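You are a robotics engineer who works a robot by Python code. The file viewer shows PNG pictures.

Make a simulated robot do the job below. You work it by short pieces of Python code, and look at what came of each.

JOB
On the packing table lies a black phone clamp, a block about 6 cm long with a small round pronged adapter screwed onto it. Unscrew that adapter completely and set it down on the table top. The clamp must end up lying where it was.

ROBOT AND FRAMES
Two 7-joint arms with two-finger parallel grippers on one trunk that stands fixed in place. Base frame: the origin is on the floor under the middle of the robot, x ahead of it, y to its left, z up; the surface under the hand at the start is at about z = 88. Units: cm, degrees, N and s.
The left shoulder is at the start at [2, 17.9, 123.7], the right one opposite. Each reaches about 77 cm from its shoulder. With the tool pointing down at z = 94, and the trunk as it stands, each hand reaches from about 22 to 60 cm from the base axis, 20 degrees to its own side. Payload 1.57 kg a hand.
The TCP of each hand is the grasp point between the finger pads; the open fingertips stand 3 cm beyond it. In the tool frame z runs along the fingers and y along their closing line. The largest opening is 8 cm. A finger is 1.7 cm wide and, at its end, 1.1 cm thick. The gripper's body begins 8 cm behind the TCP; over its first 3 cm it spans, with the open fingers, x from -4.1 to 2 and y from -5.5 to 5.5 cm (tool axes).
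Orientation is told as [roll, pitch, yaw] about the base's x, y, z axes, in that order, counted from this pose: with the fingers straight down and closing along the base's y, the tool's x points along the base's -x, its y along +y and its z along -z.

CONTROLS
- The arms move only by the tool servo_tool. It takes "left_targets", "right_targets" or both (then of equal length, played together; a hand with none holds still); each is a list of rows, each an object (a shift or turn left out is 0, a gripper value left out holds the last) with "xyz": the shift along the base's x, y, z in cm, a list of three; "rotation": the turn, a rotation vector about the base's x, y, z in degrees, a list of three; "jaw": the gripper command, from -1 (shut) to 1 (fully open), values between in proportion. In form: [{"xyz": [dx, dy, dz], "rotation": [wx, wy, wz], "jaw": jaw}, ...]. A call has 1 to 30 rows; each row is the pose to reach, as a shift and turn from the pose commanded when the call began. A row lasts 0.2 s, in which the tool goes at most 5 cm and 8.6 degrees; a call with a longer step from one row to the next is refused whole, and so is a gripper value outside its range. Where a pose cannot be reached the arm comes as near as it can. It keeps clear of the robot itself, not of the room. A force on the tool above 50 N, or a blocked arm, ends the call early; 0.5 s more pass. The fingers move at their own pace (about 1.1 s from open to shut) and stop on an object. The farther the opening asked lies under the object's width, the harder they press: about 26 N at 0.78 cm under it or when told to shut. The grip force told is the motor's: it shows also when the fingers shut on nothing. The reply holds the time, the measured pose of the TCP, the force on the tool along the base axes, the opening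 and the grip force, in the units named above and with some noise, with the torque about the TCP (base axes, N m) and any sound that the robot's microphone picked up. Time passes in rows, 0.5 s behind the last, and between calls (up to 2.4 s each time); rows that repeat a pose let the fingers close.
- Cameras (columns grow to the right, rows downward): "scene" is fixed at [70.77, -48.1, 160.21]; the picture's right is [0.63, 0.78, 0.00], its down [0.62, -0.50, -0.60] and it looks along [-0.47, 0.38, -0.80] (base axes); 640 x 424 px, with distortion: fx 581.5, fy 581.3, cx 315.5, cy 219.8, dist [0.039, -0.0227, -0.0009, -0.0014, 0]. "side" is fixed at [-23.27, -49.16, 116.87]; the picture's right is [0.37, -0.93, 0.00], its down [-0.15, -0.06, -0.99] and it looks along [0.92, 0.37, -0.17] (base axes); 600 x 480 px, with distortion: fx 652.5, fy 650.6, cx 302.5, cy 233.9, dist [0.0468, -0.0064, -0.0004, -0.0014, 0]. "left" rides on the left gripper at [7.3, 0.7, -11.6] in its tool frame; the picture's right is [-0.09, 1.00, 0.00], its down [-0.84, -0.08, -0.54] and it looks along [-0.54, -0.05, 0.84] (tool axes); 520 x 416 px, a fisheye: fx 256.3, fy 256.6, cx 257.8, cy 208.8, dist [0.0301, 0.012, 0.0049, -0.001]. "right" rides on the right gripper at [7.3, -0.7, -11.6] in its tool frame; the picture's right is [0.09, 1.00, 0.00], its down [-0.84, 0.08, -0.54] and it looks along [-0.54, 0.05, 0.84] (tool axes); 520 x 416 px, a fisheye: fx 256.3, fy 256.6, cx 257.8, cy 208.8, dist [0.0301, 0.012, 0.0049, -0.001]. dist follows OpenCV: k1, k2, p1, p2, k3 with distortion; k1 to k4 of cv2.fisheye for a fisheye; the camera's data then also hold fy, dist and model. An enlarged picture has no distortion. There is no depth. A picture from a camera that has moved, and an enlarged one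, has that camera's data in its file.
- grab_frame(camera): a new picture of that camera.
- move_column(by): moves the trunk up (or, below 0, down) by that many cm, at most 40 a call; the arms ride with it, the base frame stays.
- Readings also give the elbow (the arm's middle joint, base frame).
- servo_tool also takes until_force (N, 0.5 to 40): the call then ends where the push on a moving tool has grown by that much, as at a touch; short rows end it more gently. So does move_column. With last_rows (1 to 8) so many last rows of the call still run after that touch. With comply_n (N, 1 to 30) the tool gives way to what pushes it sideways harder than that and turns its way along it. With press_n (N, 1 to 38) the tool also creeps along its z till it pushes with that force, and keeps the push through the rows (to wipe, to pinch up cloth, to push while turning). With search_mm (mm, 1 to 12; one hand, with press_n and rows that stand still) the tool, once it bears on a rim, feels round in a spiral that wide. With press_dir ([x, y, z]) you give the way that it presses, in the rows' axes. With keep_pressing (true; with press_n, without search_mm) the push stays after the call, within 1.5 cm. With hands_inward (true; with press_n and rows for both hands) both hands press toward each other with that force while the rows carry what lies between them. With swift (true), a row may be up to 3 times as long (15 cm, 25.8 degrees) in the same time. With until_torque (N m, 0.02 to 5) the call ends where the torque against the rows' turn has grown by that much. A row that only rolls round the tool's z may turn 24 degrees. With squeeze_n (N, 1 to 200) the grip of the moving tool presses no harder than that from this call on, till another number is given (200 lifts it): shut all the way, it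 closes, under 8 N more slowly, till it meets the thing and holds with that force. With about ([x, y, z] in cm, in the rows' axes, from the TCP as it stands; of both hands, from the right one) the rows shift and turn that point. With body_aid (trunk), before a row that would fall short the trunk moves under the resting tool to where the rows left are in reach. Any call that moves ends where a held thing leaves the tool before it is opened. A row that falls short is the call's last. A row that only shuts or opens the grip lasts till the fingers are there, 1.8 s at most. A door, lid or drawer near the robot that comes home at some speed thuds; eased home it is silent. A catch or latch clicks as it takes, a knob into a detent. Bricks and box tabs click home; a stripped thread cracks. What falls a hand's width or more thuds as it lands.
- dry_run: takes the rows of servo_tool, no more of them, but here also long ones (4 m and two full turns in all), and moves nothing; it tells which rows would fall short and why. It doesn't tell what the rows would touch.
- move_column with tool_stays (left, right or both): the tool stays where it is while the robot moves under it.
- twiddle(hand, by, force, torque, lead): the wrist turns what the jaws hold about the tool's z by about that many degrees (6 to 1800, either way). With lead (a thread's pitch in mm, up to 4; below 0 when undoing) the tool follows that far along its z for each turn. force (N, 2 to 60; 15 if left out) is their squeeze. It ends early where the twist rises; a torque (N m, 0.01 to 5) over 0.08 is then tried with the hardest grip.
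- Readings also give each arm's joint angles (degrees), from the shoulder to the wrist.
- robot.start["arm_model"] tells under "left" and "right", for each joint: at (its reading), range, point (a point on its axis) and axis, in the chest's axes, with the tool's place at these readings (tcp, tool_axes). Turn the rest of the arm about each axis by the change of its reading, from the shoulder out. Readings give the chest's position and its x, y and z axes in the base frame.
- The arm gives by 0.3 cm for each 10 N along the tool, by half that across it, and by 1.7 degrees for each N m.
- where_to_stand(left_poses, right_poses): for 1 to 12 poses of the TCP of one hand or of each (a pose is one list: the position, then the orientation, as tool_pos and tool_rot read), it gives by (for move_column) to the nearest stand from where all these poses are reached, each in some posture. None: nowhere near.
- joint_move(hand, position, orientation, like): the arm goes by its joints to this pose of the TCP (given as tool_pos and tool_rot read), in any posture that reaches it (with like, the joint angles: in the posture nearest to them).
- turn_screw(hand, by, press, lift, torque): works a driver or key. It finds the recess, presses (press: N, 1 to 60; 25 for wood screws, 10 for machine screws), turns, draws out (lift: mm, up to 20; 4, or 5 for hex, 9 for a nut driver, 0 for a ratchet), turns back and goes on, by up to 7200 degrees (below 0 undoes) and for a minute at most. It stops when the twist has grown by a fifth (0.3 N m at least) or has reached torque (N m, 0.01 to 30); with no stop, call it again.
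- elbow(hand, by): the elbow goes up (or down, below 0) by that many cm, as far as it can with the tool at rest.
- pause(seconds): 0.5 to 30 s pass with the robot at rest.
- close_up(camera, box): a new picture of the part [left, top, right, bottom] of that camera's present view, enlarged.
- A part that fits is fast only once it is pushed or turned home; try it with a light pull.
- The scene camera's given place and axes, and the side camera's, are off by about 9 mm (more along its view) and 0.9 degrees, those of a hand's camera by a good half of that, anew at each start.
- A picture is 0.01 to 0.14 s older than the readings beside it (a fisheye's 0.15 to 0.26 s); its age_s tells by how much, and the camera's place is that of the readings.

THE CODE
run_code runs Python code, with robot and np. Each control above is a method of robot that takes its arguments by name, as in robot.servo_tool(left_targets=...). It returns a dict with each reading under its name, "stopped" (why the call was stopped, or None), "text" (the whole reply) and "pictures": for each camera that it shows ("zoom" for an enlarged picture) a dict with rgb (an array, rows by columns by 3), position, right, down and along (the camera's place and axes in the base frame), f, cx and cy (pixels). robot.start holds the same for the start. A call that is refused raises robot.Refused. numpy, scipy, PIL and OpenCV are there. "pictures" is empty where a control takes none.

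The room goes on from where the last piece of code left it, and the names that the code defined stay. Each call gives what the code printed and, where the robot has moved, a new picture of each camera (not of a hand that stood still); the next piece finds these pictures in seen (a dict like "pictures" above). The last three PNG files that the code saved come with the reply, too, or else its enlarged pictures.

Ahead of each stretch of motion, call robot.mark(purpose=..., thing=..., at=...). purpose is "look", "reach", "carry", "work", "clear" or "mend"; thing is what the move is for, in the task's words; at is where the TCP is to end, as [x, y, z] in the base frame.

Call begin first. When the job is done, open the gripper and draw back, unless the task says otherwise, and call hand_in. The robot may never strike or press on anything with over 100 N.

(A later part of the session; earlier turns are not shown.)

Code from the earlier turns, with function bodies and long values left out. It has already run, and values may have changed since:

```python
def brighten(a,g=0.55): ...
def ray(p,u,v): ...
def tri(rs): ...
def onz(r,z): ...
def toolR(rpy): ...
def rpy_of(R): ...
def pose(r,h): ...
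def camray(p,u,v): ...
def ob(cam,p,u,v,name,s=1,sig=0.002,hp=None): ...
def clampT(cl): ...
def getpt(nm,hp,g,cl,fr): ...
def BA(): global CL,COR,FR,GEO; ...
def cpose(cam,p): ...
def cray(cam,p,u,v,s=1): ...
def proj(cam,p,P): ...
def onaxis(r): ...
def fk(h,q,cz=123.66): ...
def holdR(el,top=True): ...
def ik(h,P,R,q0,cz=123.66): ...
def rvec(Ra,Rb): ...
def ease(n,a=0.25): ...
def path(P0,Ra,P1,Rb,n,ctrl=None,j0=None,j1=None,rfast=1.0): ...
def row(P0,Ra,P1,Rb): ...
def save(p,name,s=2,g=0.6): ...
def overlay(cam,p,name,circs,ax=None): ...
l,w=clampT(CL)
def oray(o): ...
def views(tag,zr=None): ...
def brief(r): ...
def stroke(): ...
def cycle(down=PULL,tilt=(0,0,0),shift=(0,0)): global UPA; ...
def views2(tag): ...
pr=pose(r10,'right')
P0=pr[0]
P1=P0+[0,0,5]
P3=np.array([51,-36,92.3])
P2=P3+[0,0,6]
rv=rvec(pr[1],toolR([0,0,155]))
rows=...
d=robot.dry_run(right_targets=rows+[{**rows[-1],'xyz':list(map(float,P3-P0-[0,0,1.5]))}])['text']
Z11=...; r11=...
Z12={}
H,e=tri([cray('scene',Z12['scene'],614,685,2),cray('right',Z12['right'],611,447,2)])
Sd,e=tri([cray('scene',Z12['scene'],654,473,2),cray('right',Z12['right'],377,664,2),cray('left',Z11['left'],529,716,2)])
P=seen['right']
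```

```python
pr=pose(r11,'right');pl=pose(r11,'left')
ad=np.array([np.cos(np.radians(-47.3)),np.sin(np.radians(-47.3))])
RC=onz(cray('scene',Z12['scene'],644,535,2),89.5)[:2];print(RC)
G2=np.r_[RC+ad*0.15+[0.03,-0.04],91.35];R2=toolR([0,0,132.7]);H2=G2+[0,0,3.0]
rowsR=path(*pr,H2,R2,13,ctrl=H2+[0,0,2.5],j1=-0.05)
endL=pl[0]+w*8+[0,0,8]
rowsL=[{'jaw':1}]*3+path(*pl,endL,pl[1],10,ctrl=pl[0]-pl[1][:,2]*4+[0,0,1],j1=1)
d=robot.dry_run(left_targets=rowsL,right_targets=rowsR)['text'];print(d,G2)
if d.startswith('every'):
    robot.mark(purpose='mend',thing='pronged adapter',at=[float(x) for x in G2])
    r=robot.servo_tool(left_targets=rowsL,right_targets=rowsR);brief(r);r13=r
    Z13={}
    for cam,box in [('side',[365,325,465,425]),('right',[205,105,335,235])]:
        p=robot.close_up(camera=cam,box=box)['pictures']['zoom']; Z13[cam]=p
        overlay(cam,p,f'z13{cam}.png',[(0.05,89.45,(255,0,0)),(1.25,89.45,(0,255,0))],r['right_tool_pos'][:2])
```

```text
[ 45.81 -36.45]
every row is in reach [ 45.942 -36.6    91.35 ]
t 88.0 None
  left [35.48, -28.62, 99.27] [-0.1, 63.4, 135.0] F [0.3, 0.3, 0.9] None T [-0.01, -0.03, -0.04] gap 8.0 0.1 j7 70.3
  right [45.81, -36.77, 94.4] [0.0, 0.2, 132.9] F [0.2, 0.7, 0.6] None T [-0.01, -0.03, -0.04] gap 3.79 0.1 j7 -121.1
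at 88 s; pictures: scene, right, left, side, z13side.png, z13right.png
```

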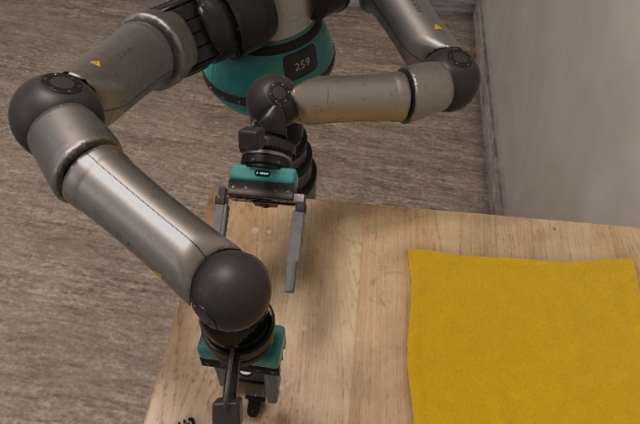

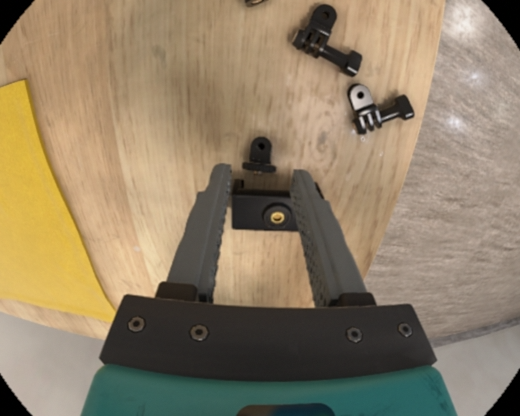

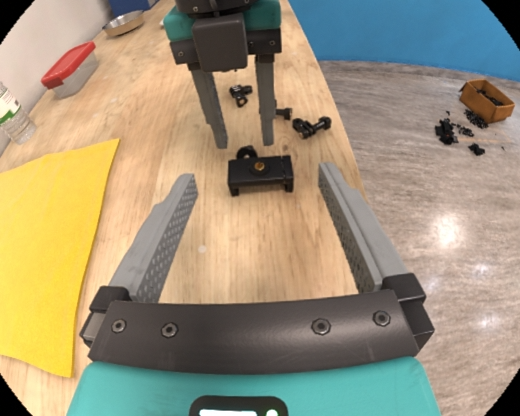

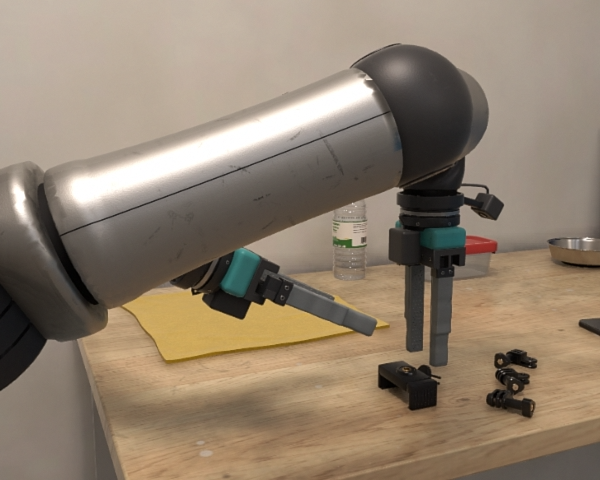

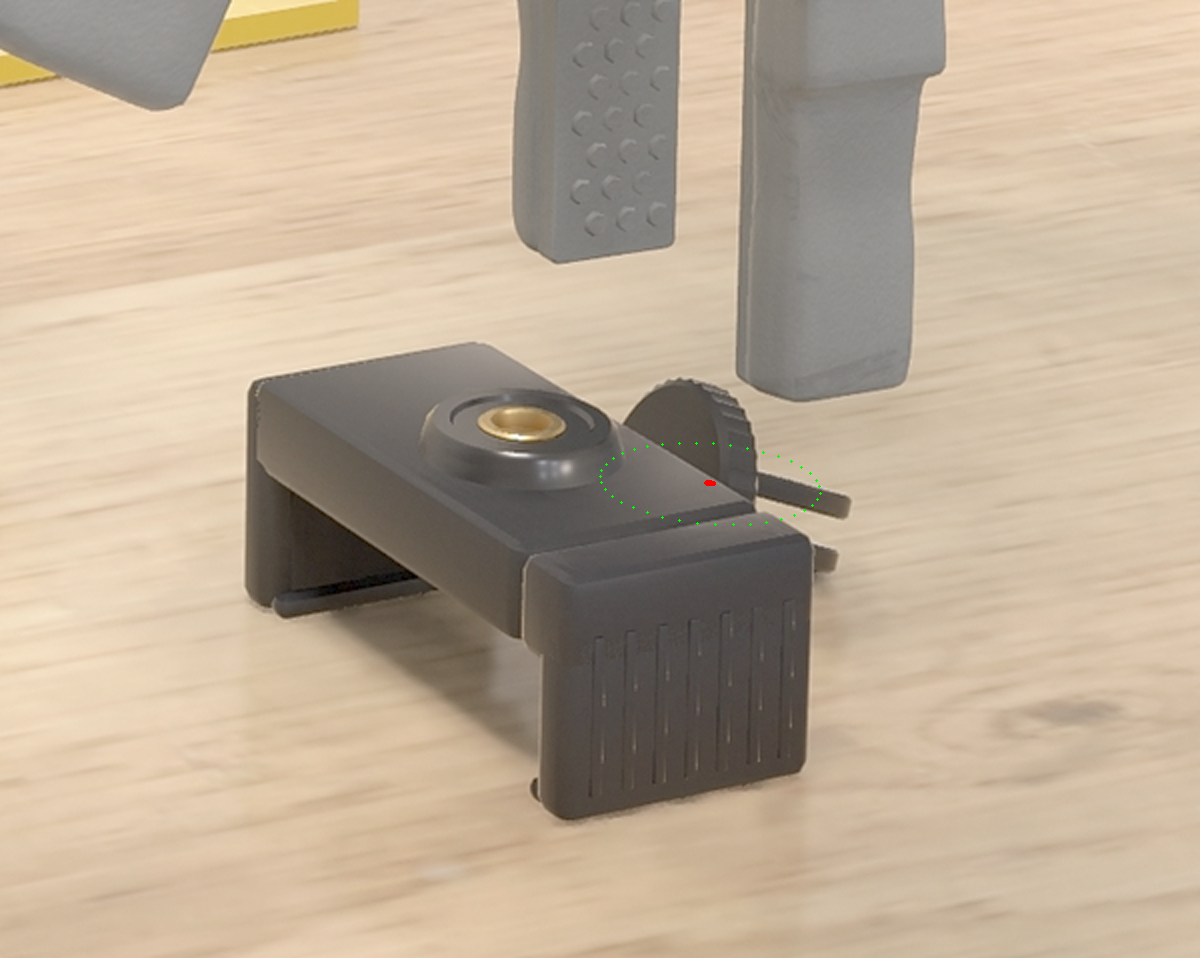

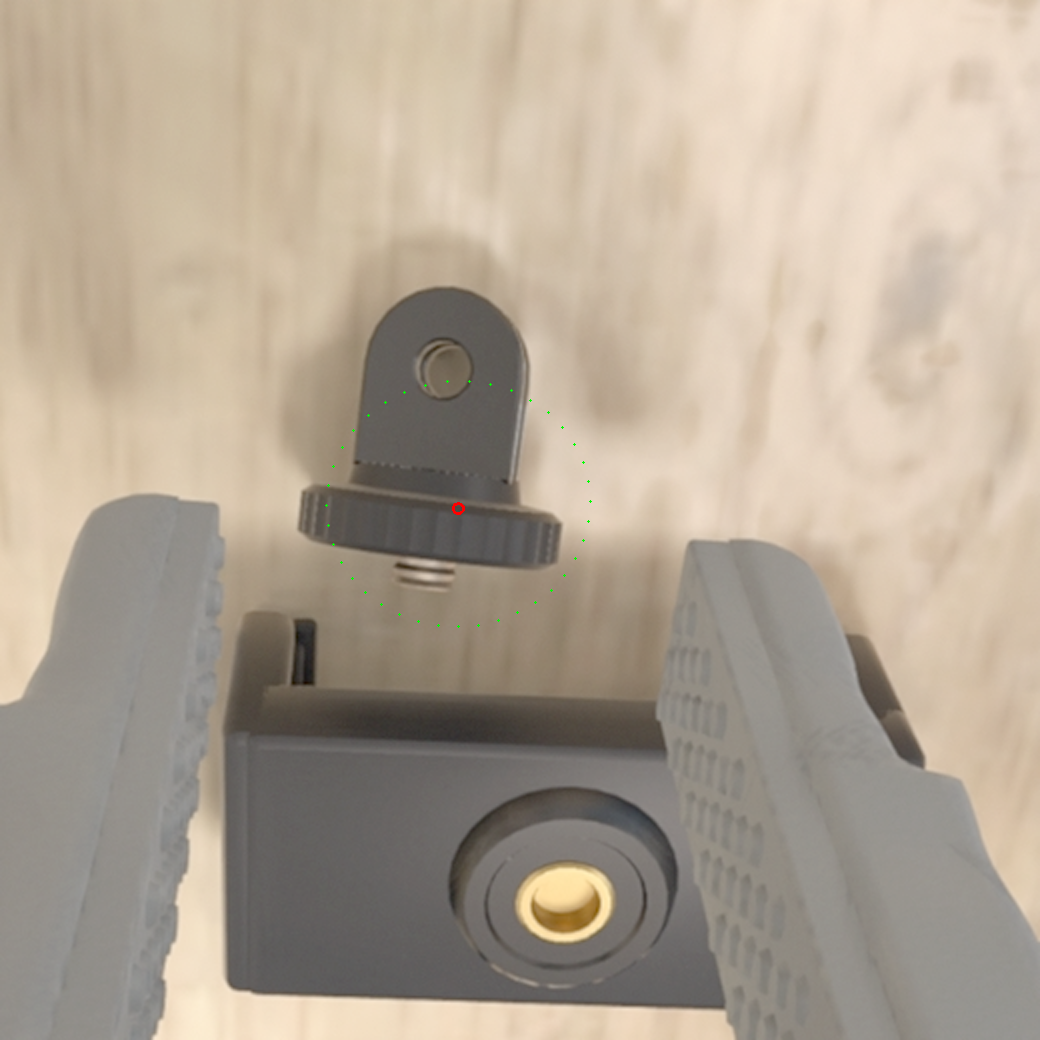

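```python
rows=path(H2,R2,G2+[0.05,0.15,0],R2,6,j1=-0.05)
rows.append({**rows[-1],'jaw':-1})
r=robot.servo_tool(right_targets=rows,until_force=6,squeeze_n=25);brief(r);r14=r
Z14={}
for cam,box in [('side',[365,325,465,425]),('right',[205,105,335,235])]:
    p=robot.close_up(camera=cam,box=box)['pictures']['zoom']; Z14[cam]=p; save(p,f'z14{cam}.png',g=0.55)
```

```text
t 90.3 None
  left [35.5, -28.64, 99.26] [-0.1, 63.4, 135.0] F [0.1, 0.6, -0.1] None T [0.0, 0.0, -0.01] gap 8.0 0.0 j7 70.3
  right [45.87, -36.45, 91.44] [0.0, 0.3, 133.0] F [0.9, -0.6, -0.2] None T [0.0, -0.01, -0.01] gap 2.35 26.4 j7 -120.7
at 90 s; pictures: scene, right, side, z14side.png, z14right.png
```

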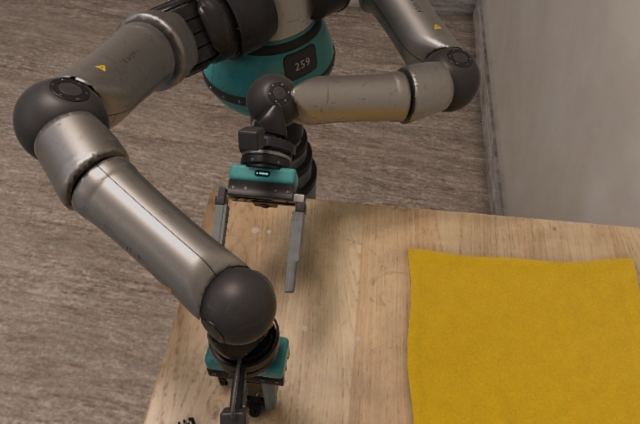

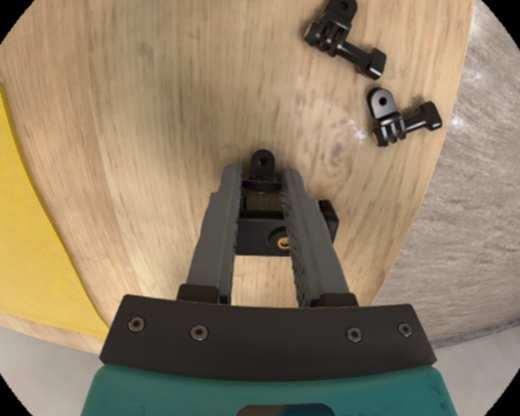

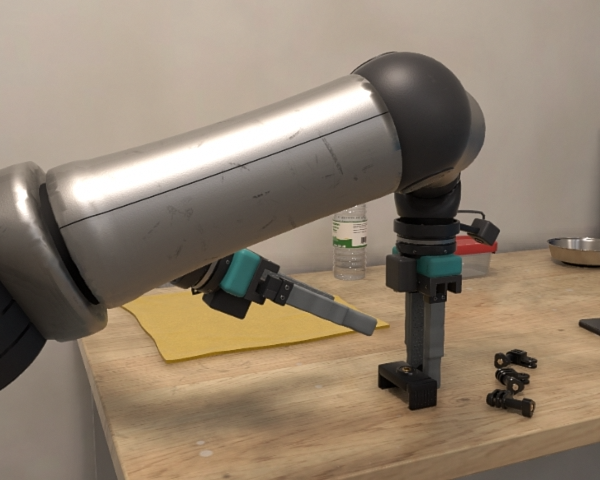

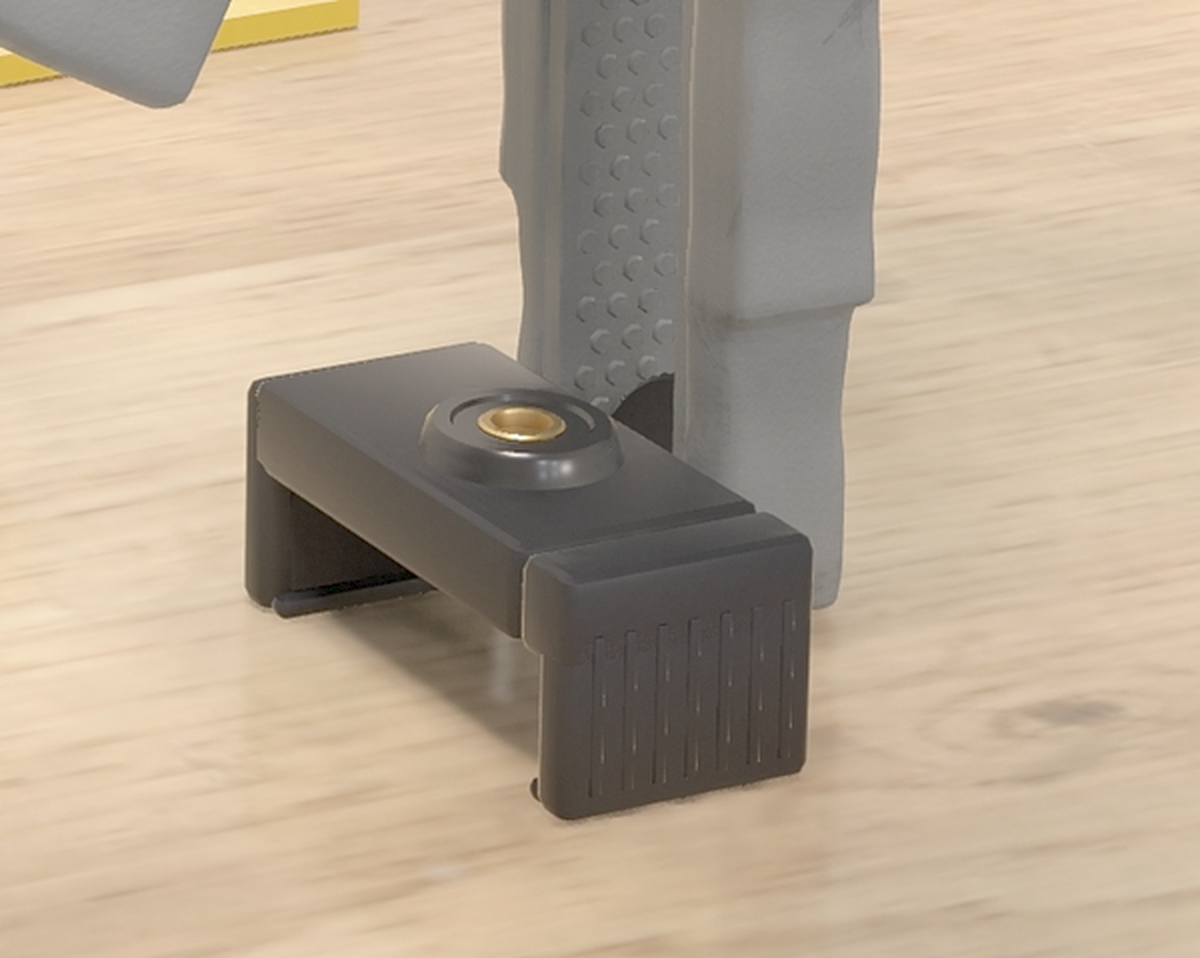

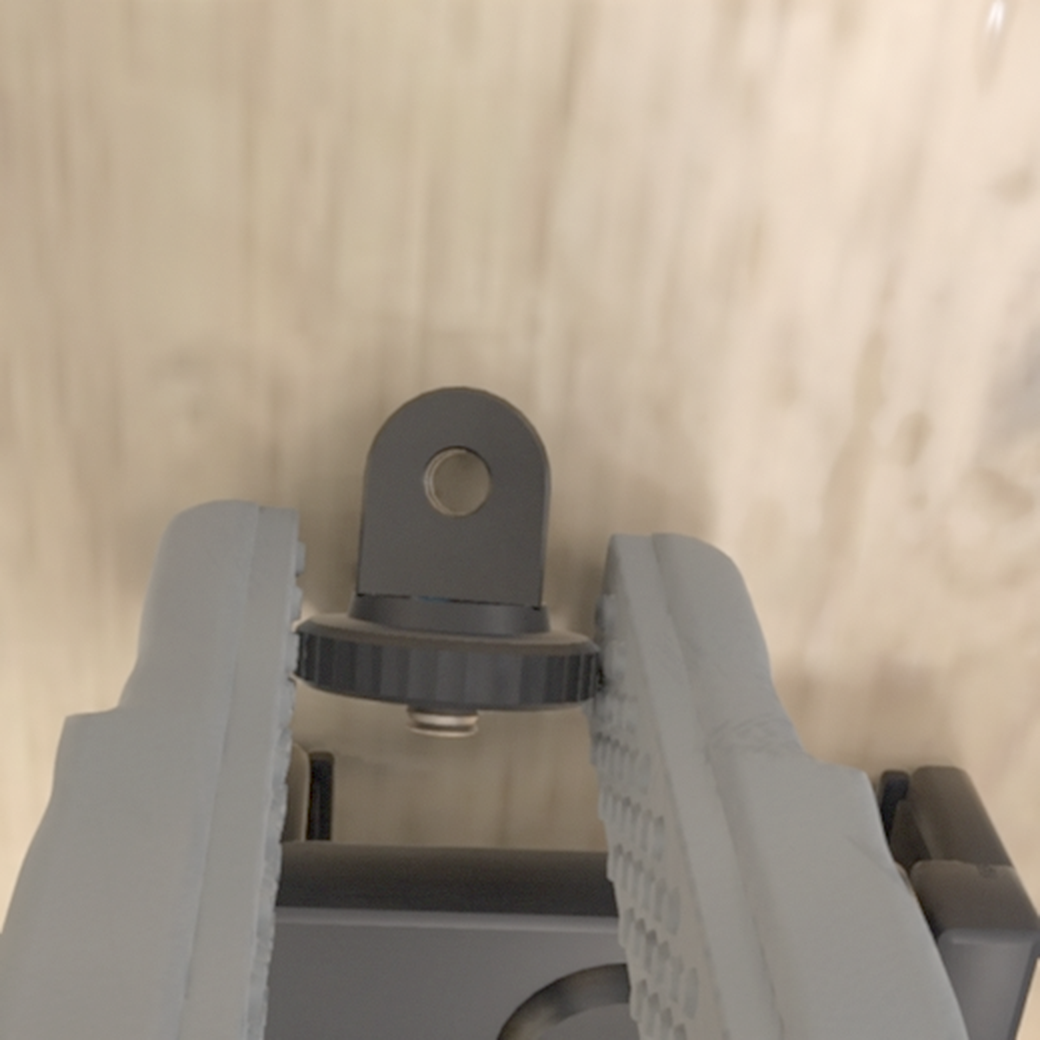

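```python
P0=pose(r14,'right')[0];P3=np.array([51,-33,P0[2]+0.4]);P1=P0+[0.5,-0.4,2.8];P2=P3+[0,0,2.8]
rows=[{'xyz':list(map(float,(1-s)**3*P0+3*s*(1-s)**2*P1+3*s*s*(1-s)*P2+s**3*P3-P0))} for s in ease(12,0.3)]
rows+=[{'xyz':list(map(float,P3-P0-[0,0,0.1*k]))} for k in range(1,7)]
d=robot.dry_run(right_targets=rows)['text'];print(d)
if d.startswith('every'):
    robot.mark(purpose='carry',thing='pronged adapter',at=[51,-33,91.4])
    r=robot.servo_tool(right_targets=rows,until_force=2.5);brief(r);r15=r
    Z15={}
    for cam,box in [('side',[345,315,445,415]),('right',[205,105,335,235])]:
        p=robot.close_up(camera=cam,box=box)['pictures']['zoom']; Z15[cam]=p; save(p,f'z15{cam}.png',g=0.55)
```

```text
every row is in reach
t 95.8 stopped in row 18 (right hand): the force on the tool changed by as much as was asked; the commanded pose now lies on the row's line, as far along as the tool got
  left [35.5, -28.63, 99.26] [-0.1, 63.4, 135.0] F [-0.5, -0.3, -0.3] None T [-0.02, -0.02, 0.01] gap 8.0 0.0 j7 70.3
  right [50.99, -33.15, 91.33] [0.0, 0.3, 133.0] F [0.0, 0.7, 0.0] None T [-0.03, 0.01, 0.03] gap 2.35 26.6 j7 -123.8
at 96 s; pictures: scene, right, side, z15side.png, z15right.png
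```

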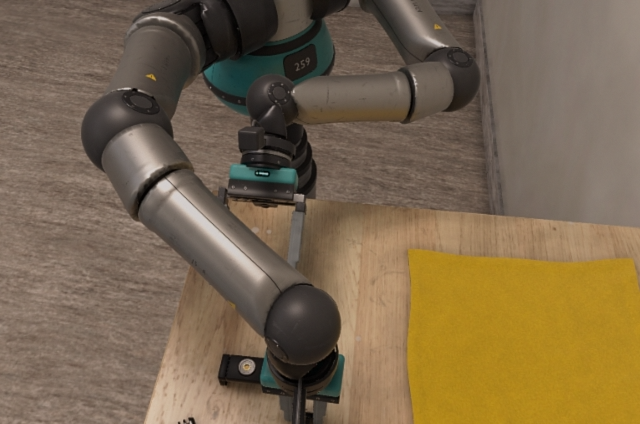

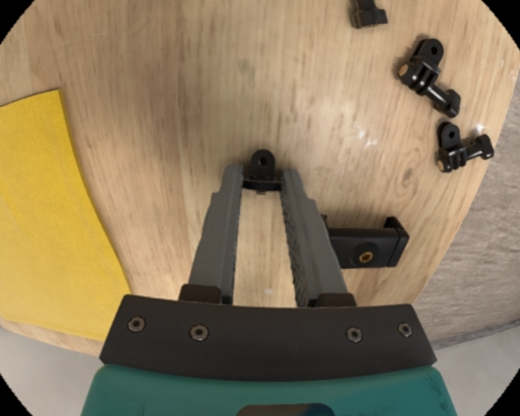

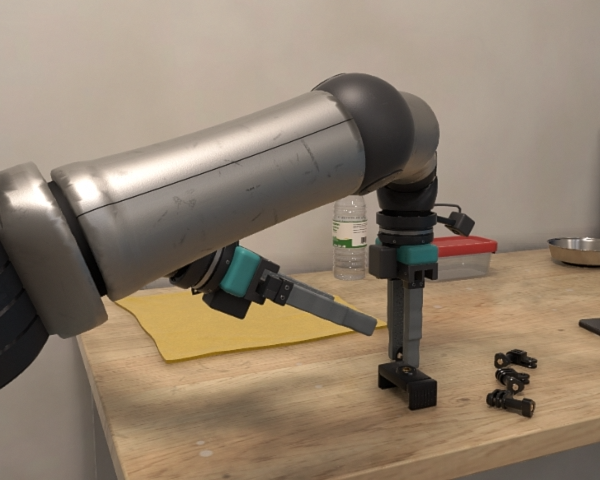

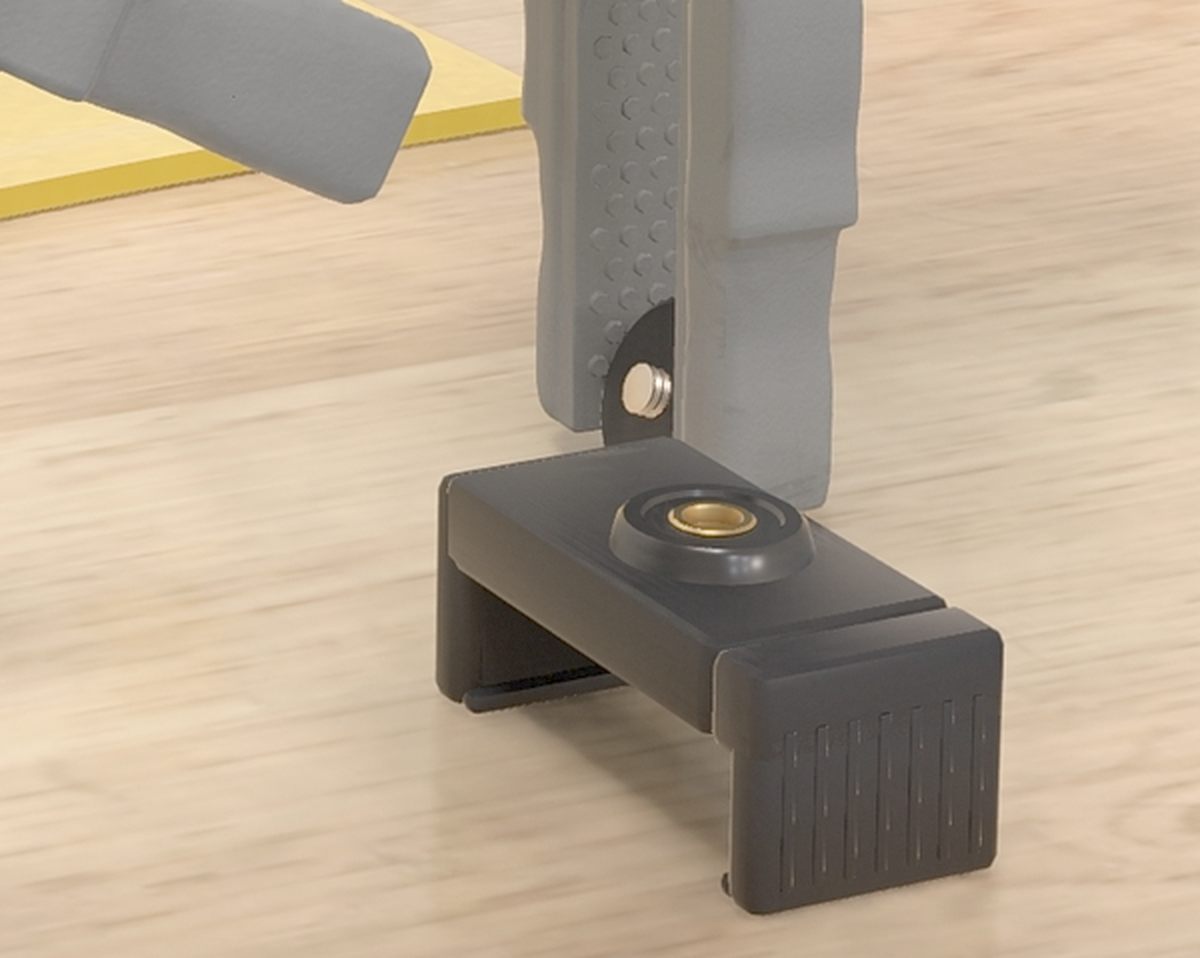

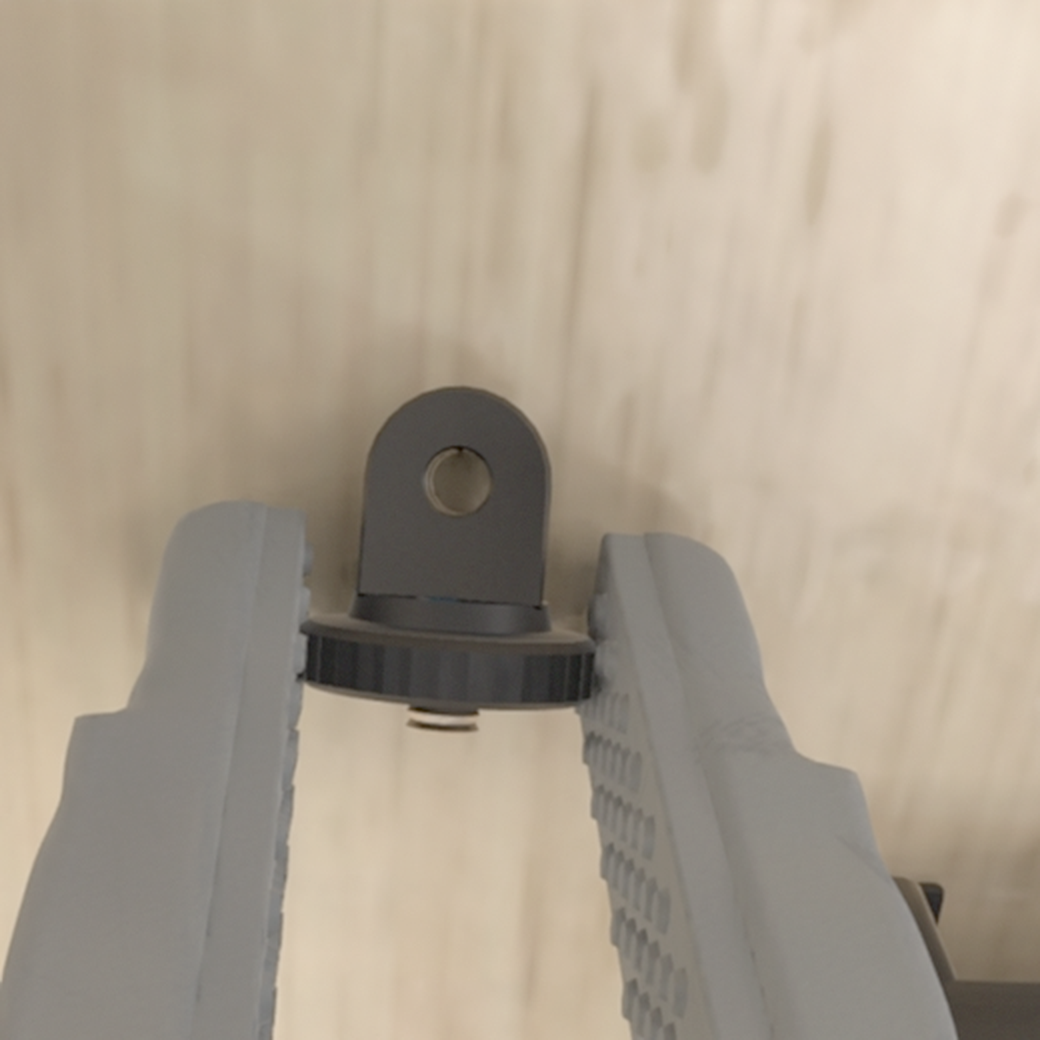

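```python
pr=pose(r15,'right');E=pr[0]+[-3,-1,12]
rows=[{'jaw':0.0}]+path(*pr,E,pr[1],9,ctrl=pr[0]+[0,0,8],j0=0.0,j1=1)
d=robot.dry_run(right_targets=rows)['text'];print(d)
if d.startswith('every'):
    robot.mark(purpose='clear',thing='pronged adapter',at=[float(x) for x in E])
    r=robot.servo_tool(right_targets=rows);brief(r);r16=r
    Z16={}
    for cam,box in [('side',[360,335,460,420]),('right',[195,60,365,230])]:
        p=robot.close_up(camera=cam,box=box)['pictures']['zoom']; Z16[cam]=p; save(p,f'z16{cam}.png',g=0.55)
```

```text
every row is in reach
t 98.4 None
  left [35.49, -28.64, 99.26] [-0.2, 63.4, 135.0] F [-0.7, 0.1, -0.2] None T [-0.01, -0.01, -0.03] gap 8.0 0.1 j7 70.3
  right [48.06, -34.09, 103.48] [-0.3, 0.0, 133.0] F [-0.1, 0.5, 0.1] None T [0.03, -0.02, -0.02] gap 7.93 0.0 j7 -125.2
at 98 s; pictures: scene, right, side, z16side.png, z16right.png
```

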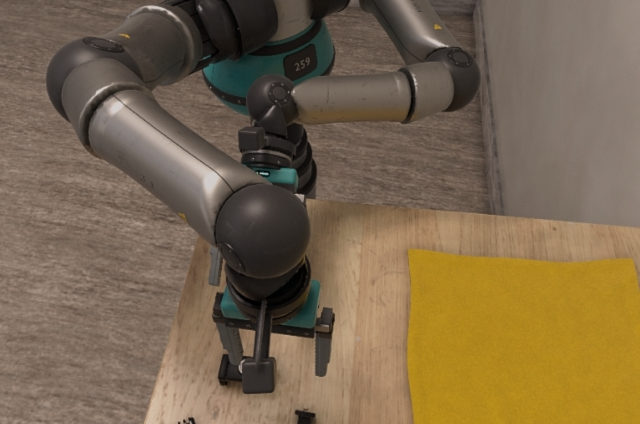

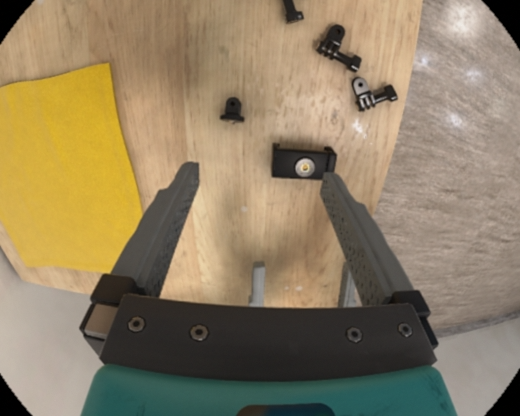

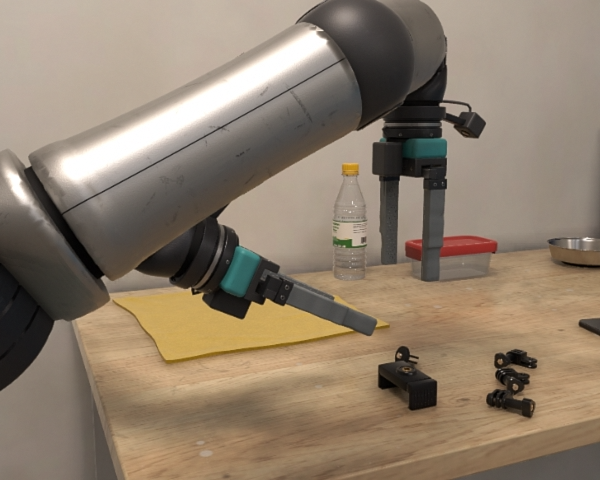

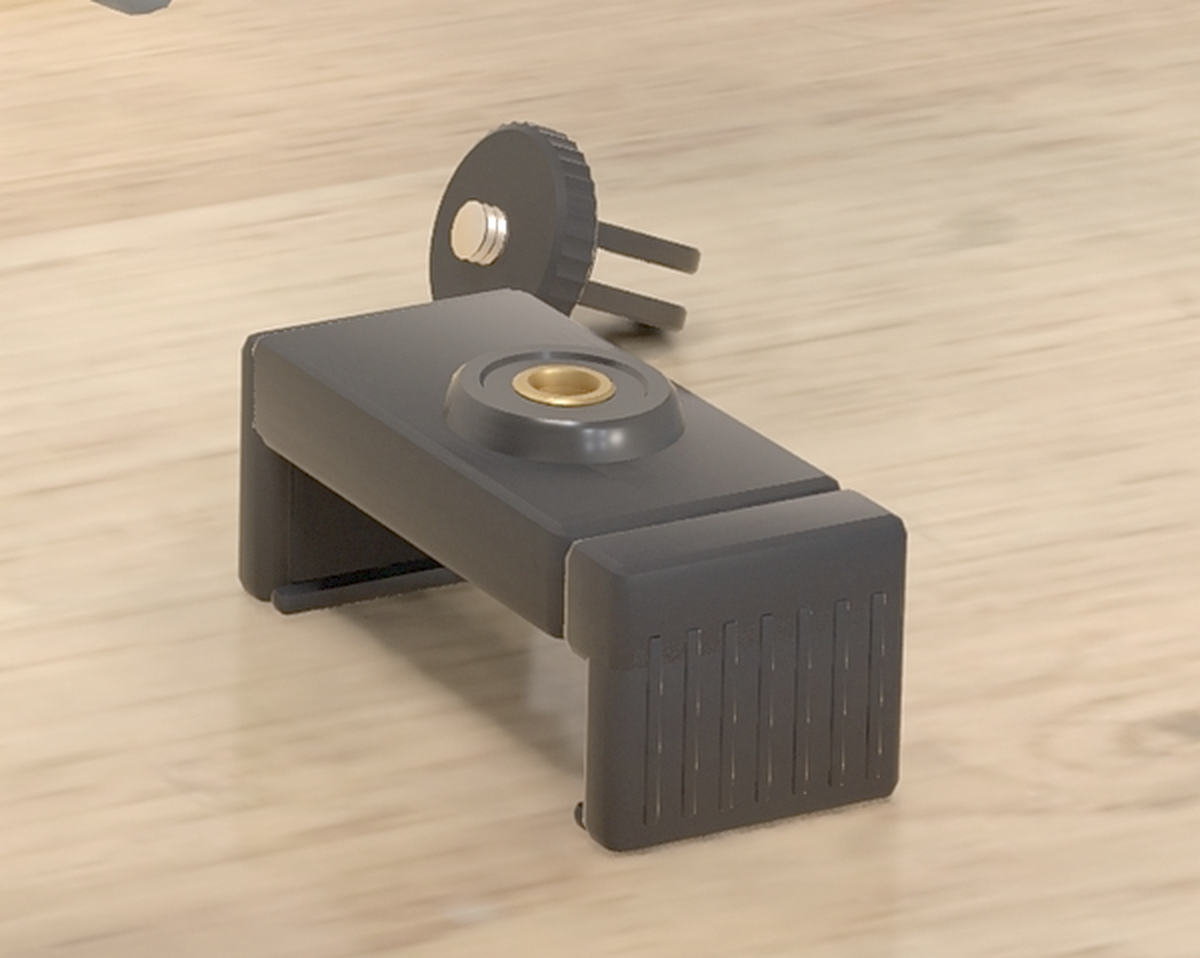

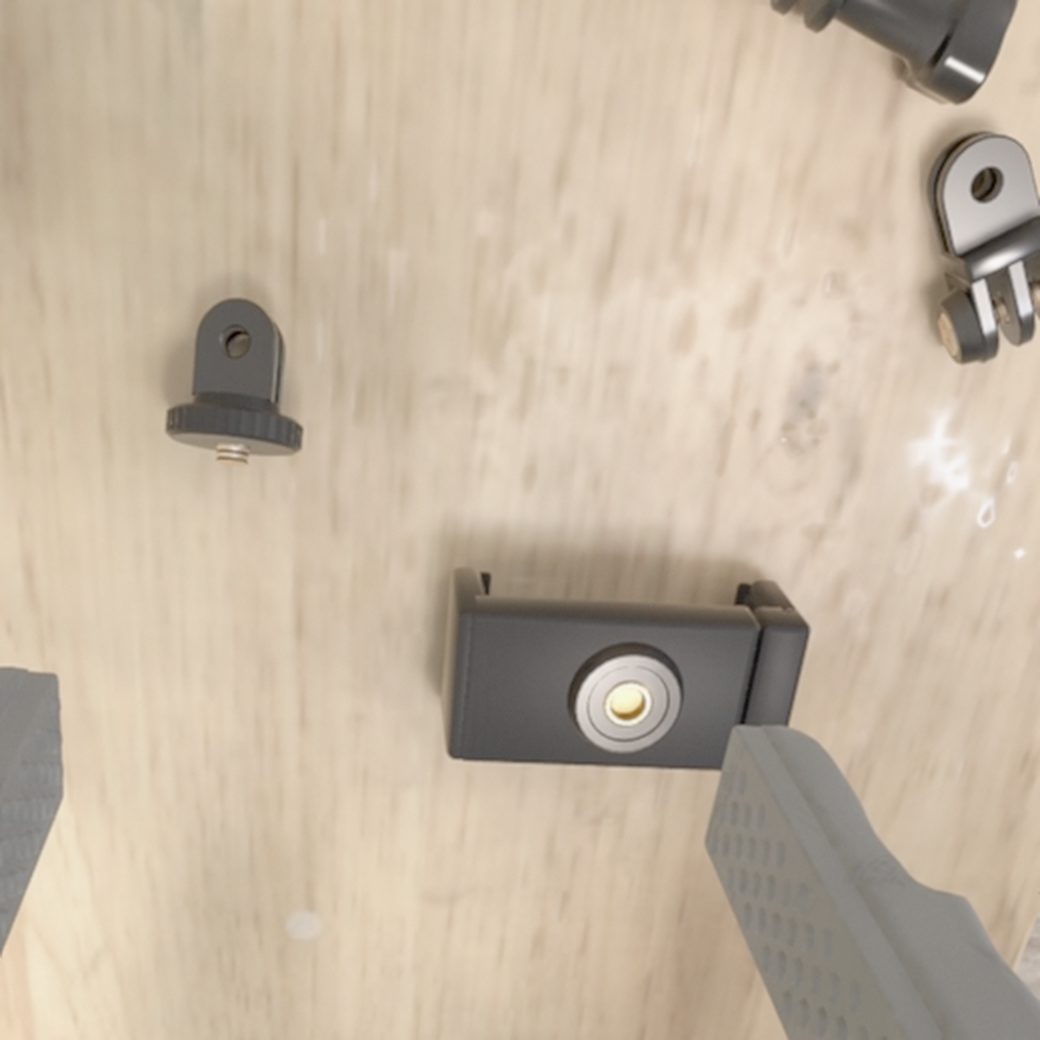

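Request:
hand_in()

```text
Handed in.
```

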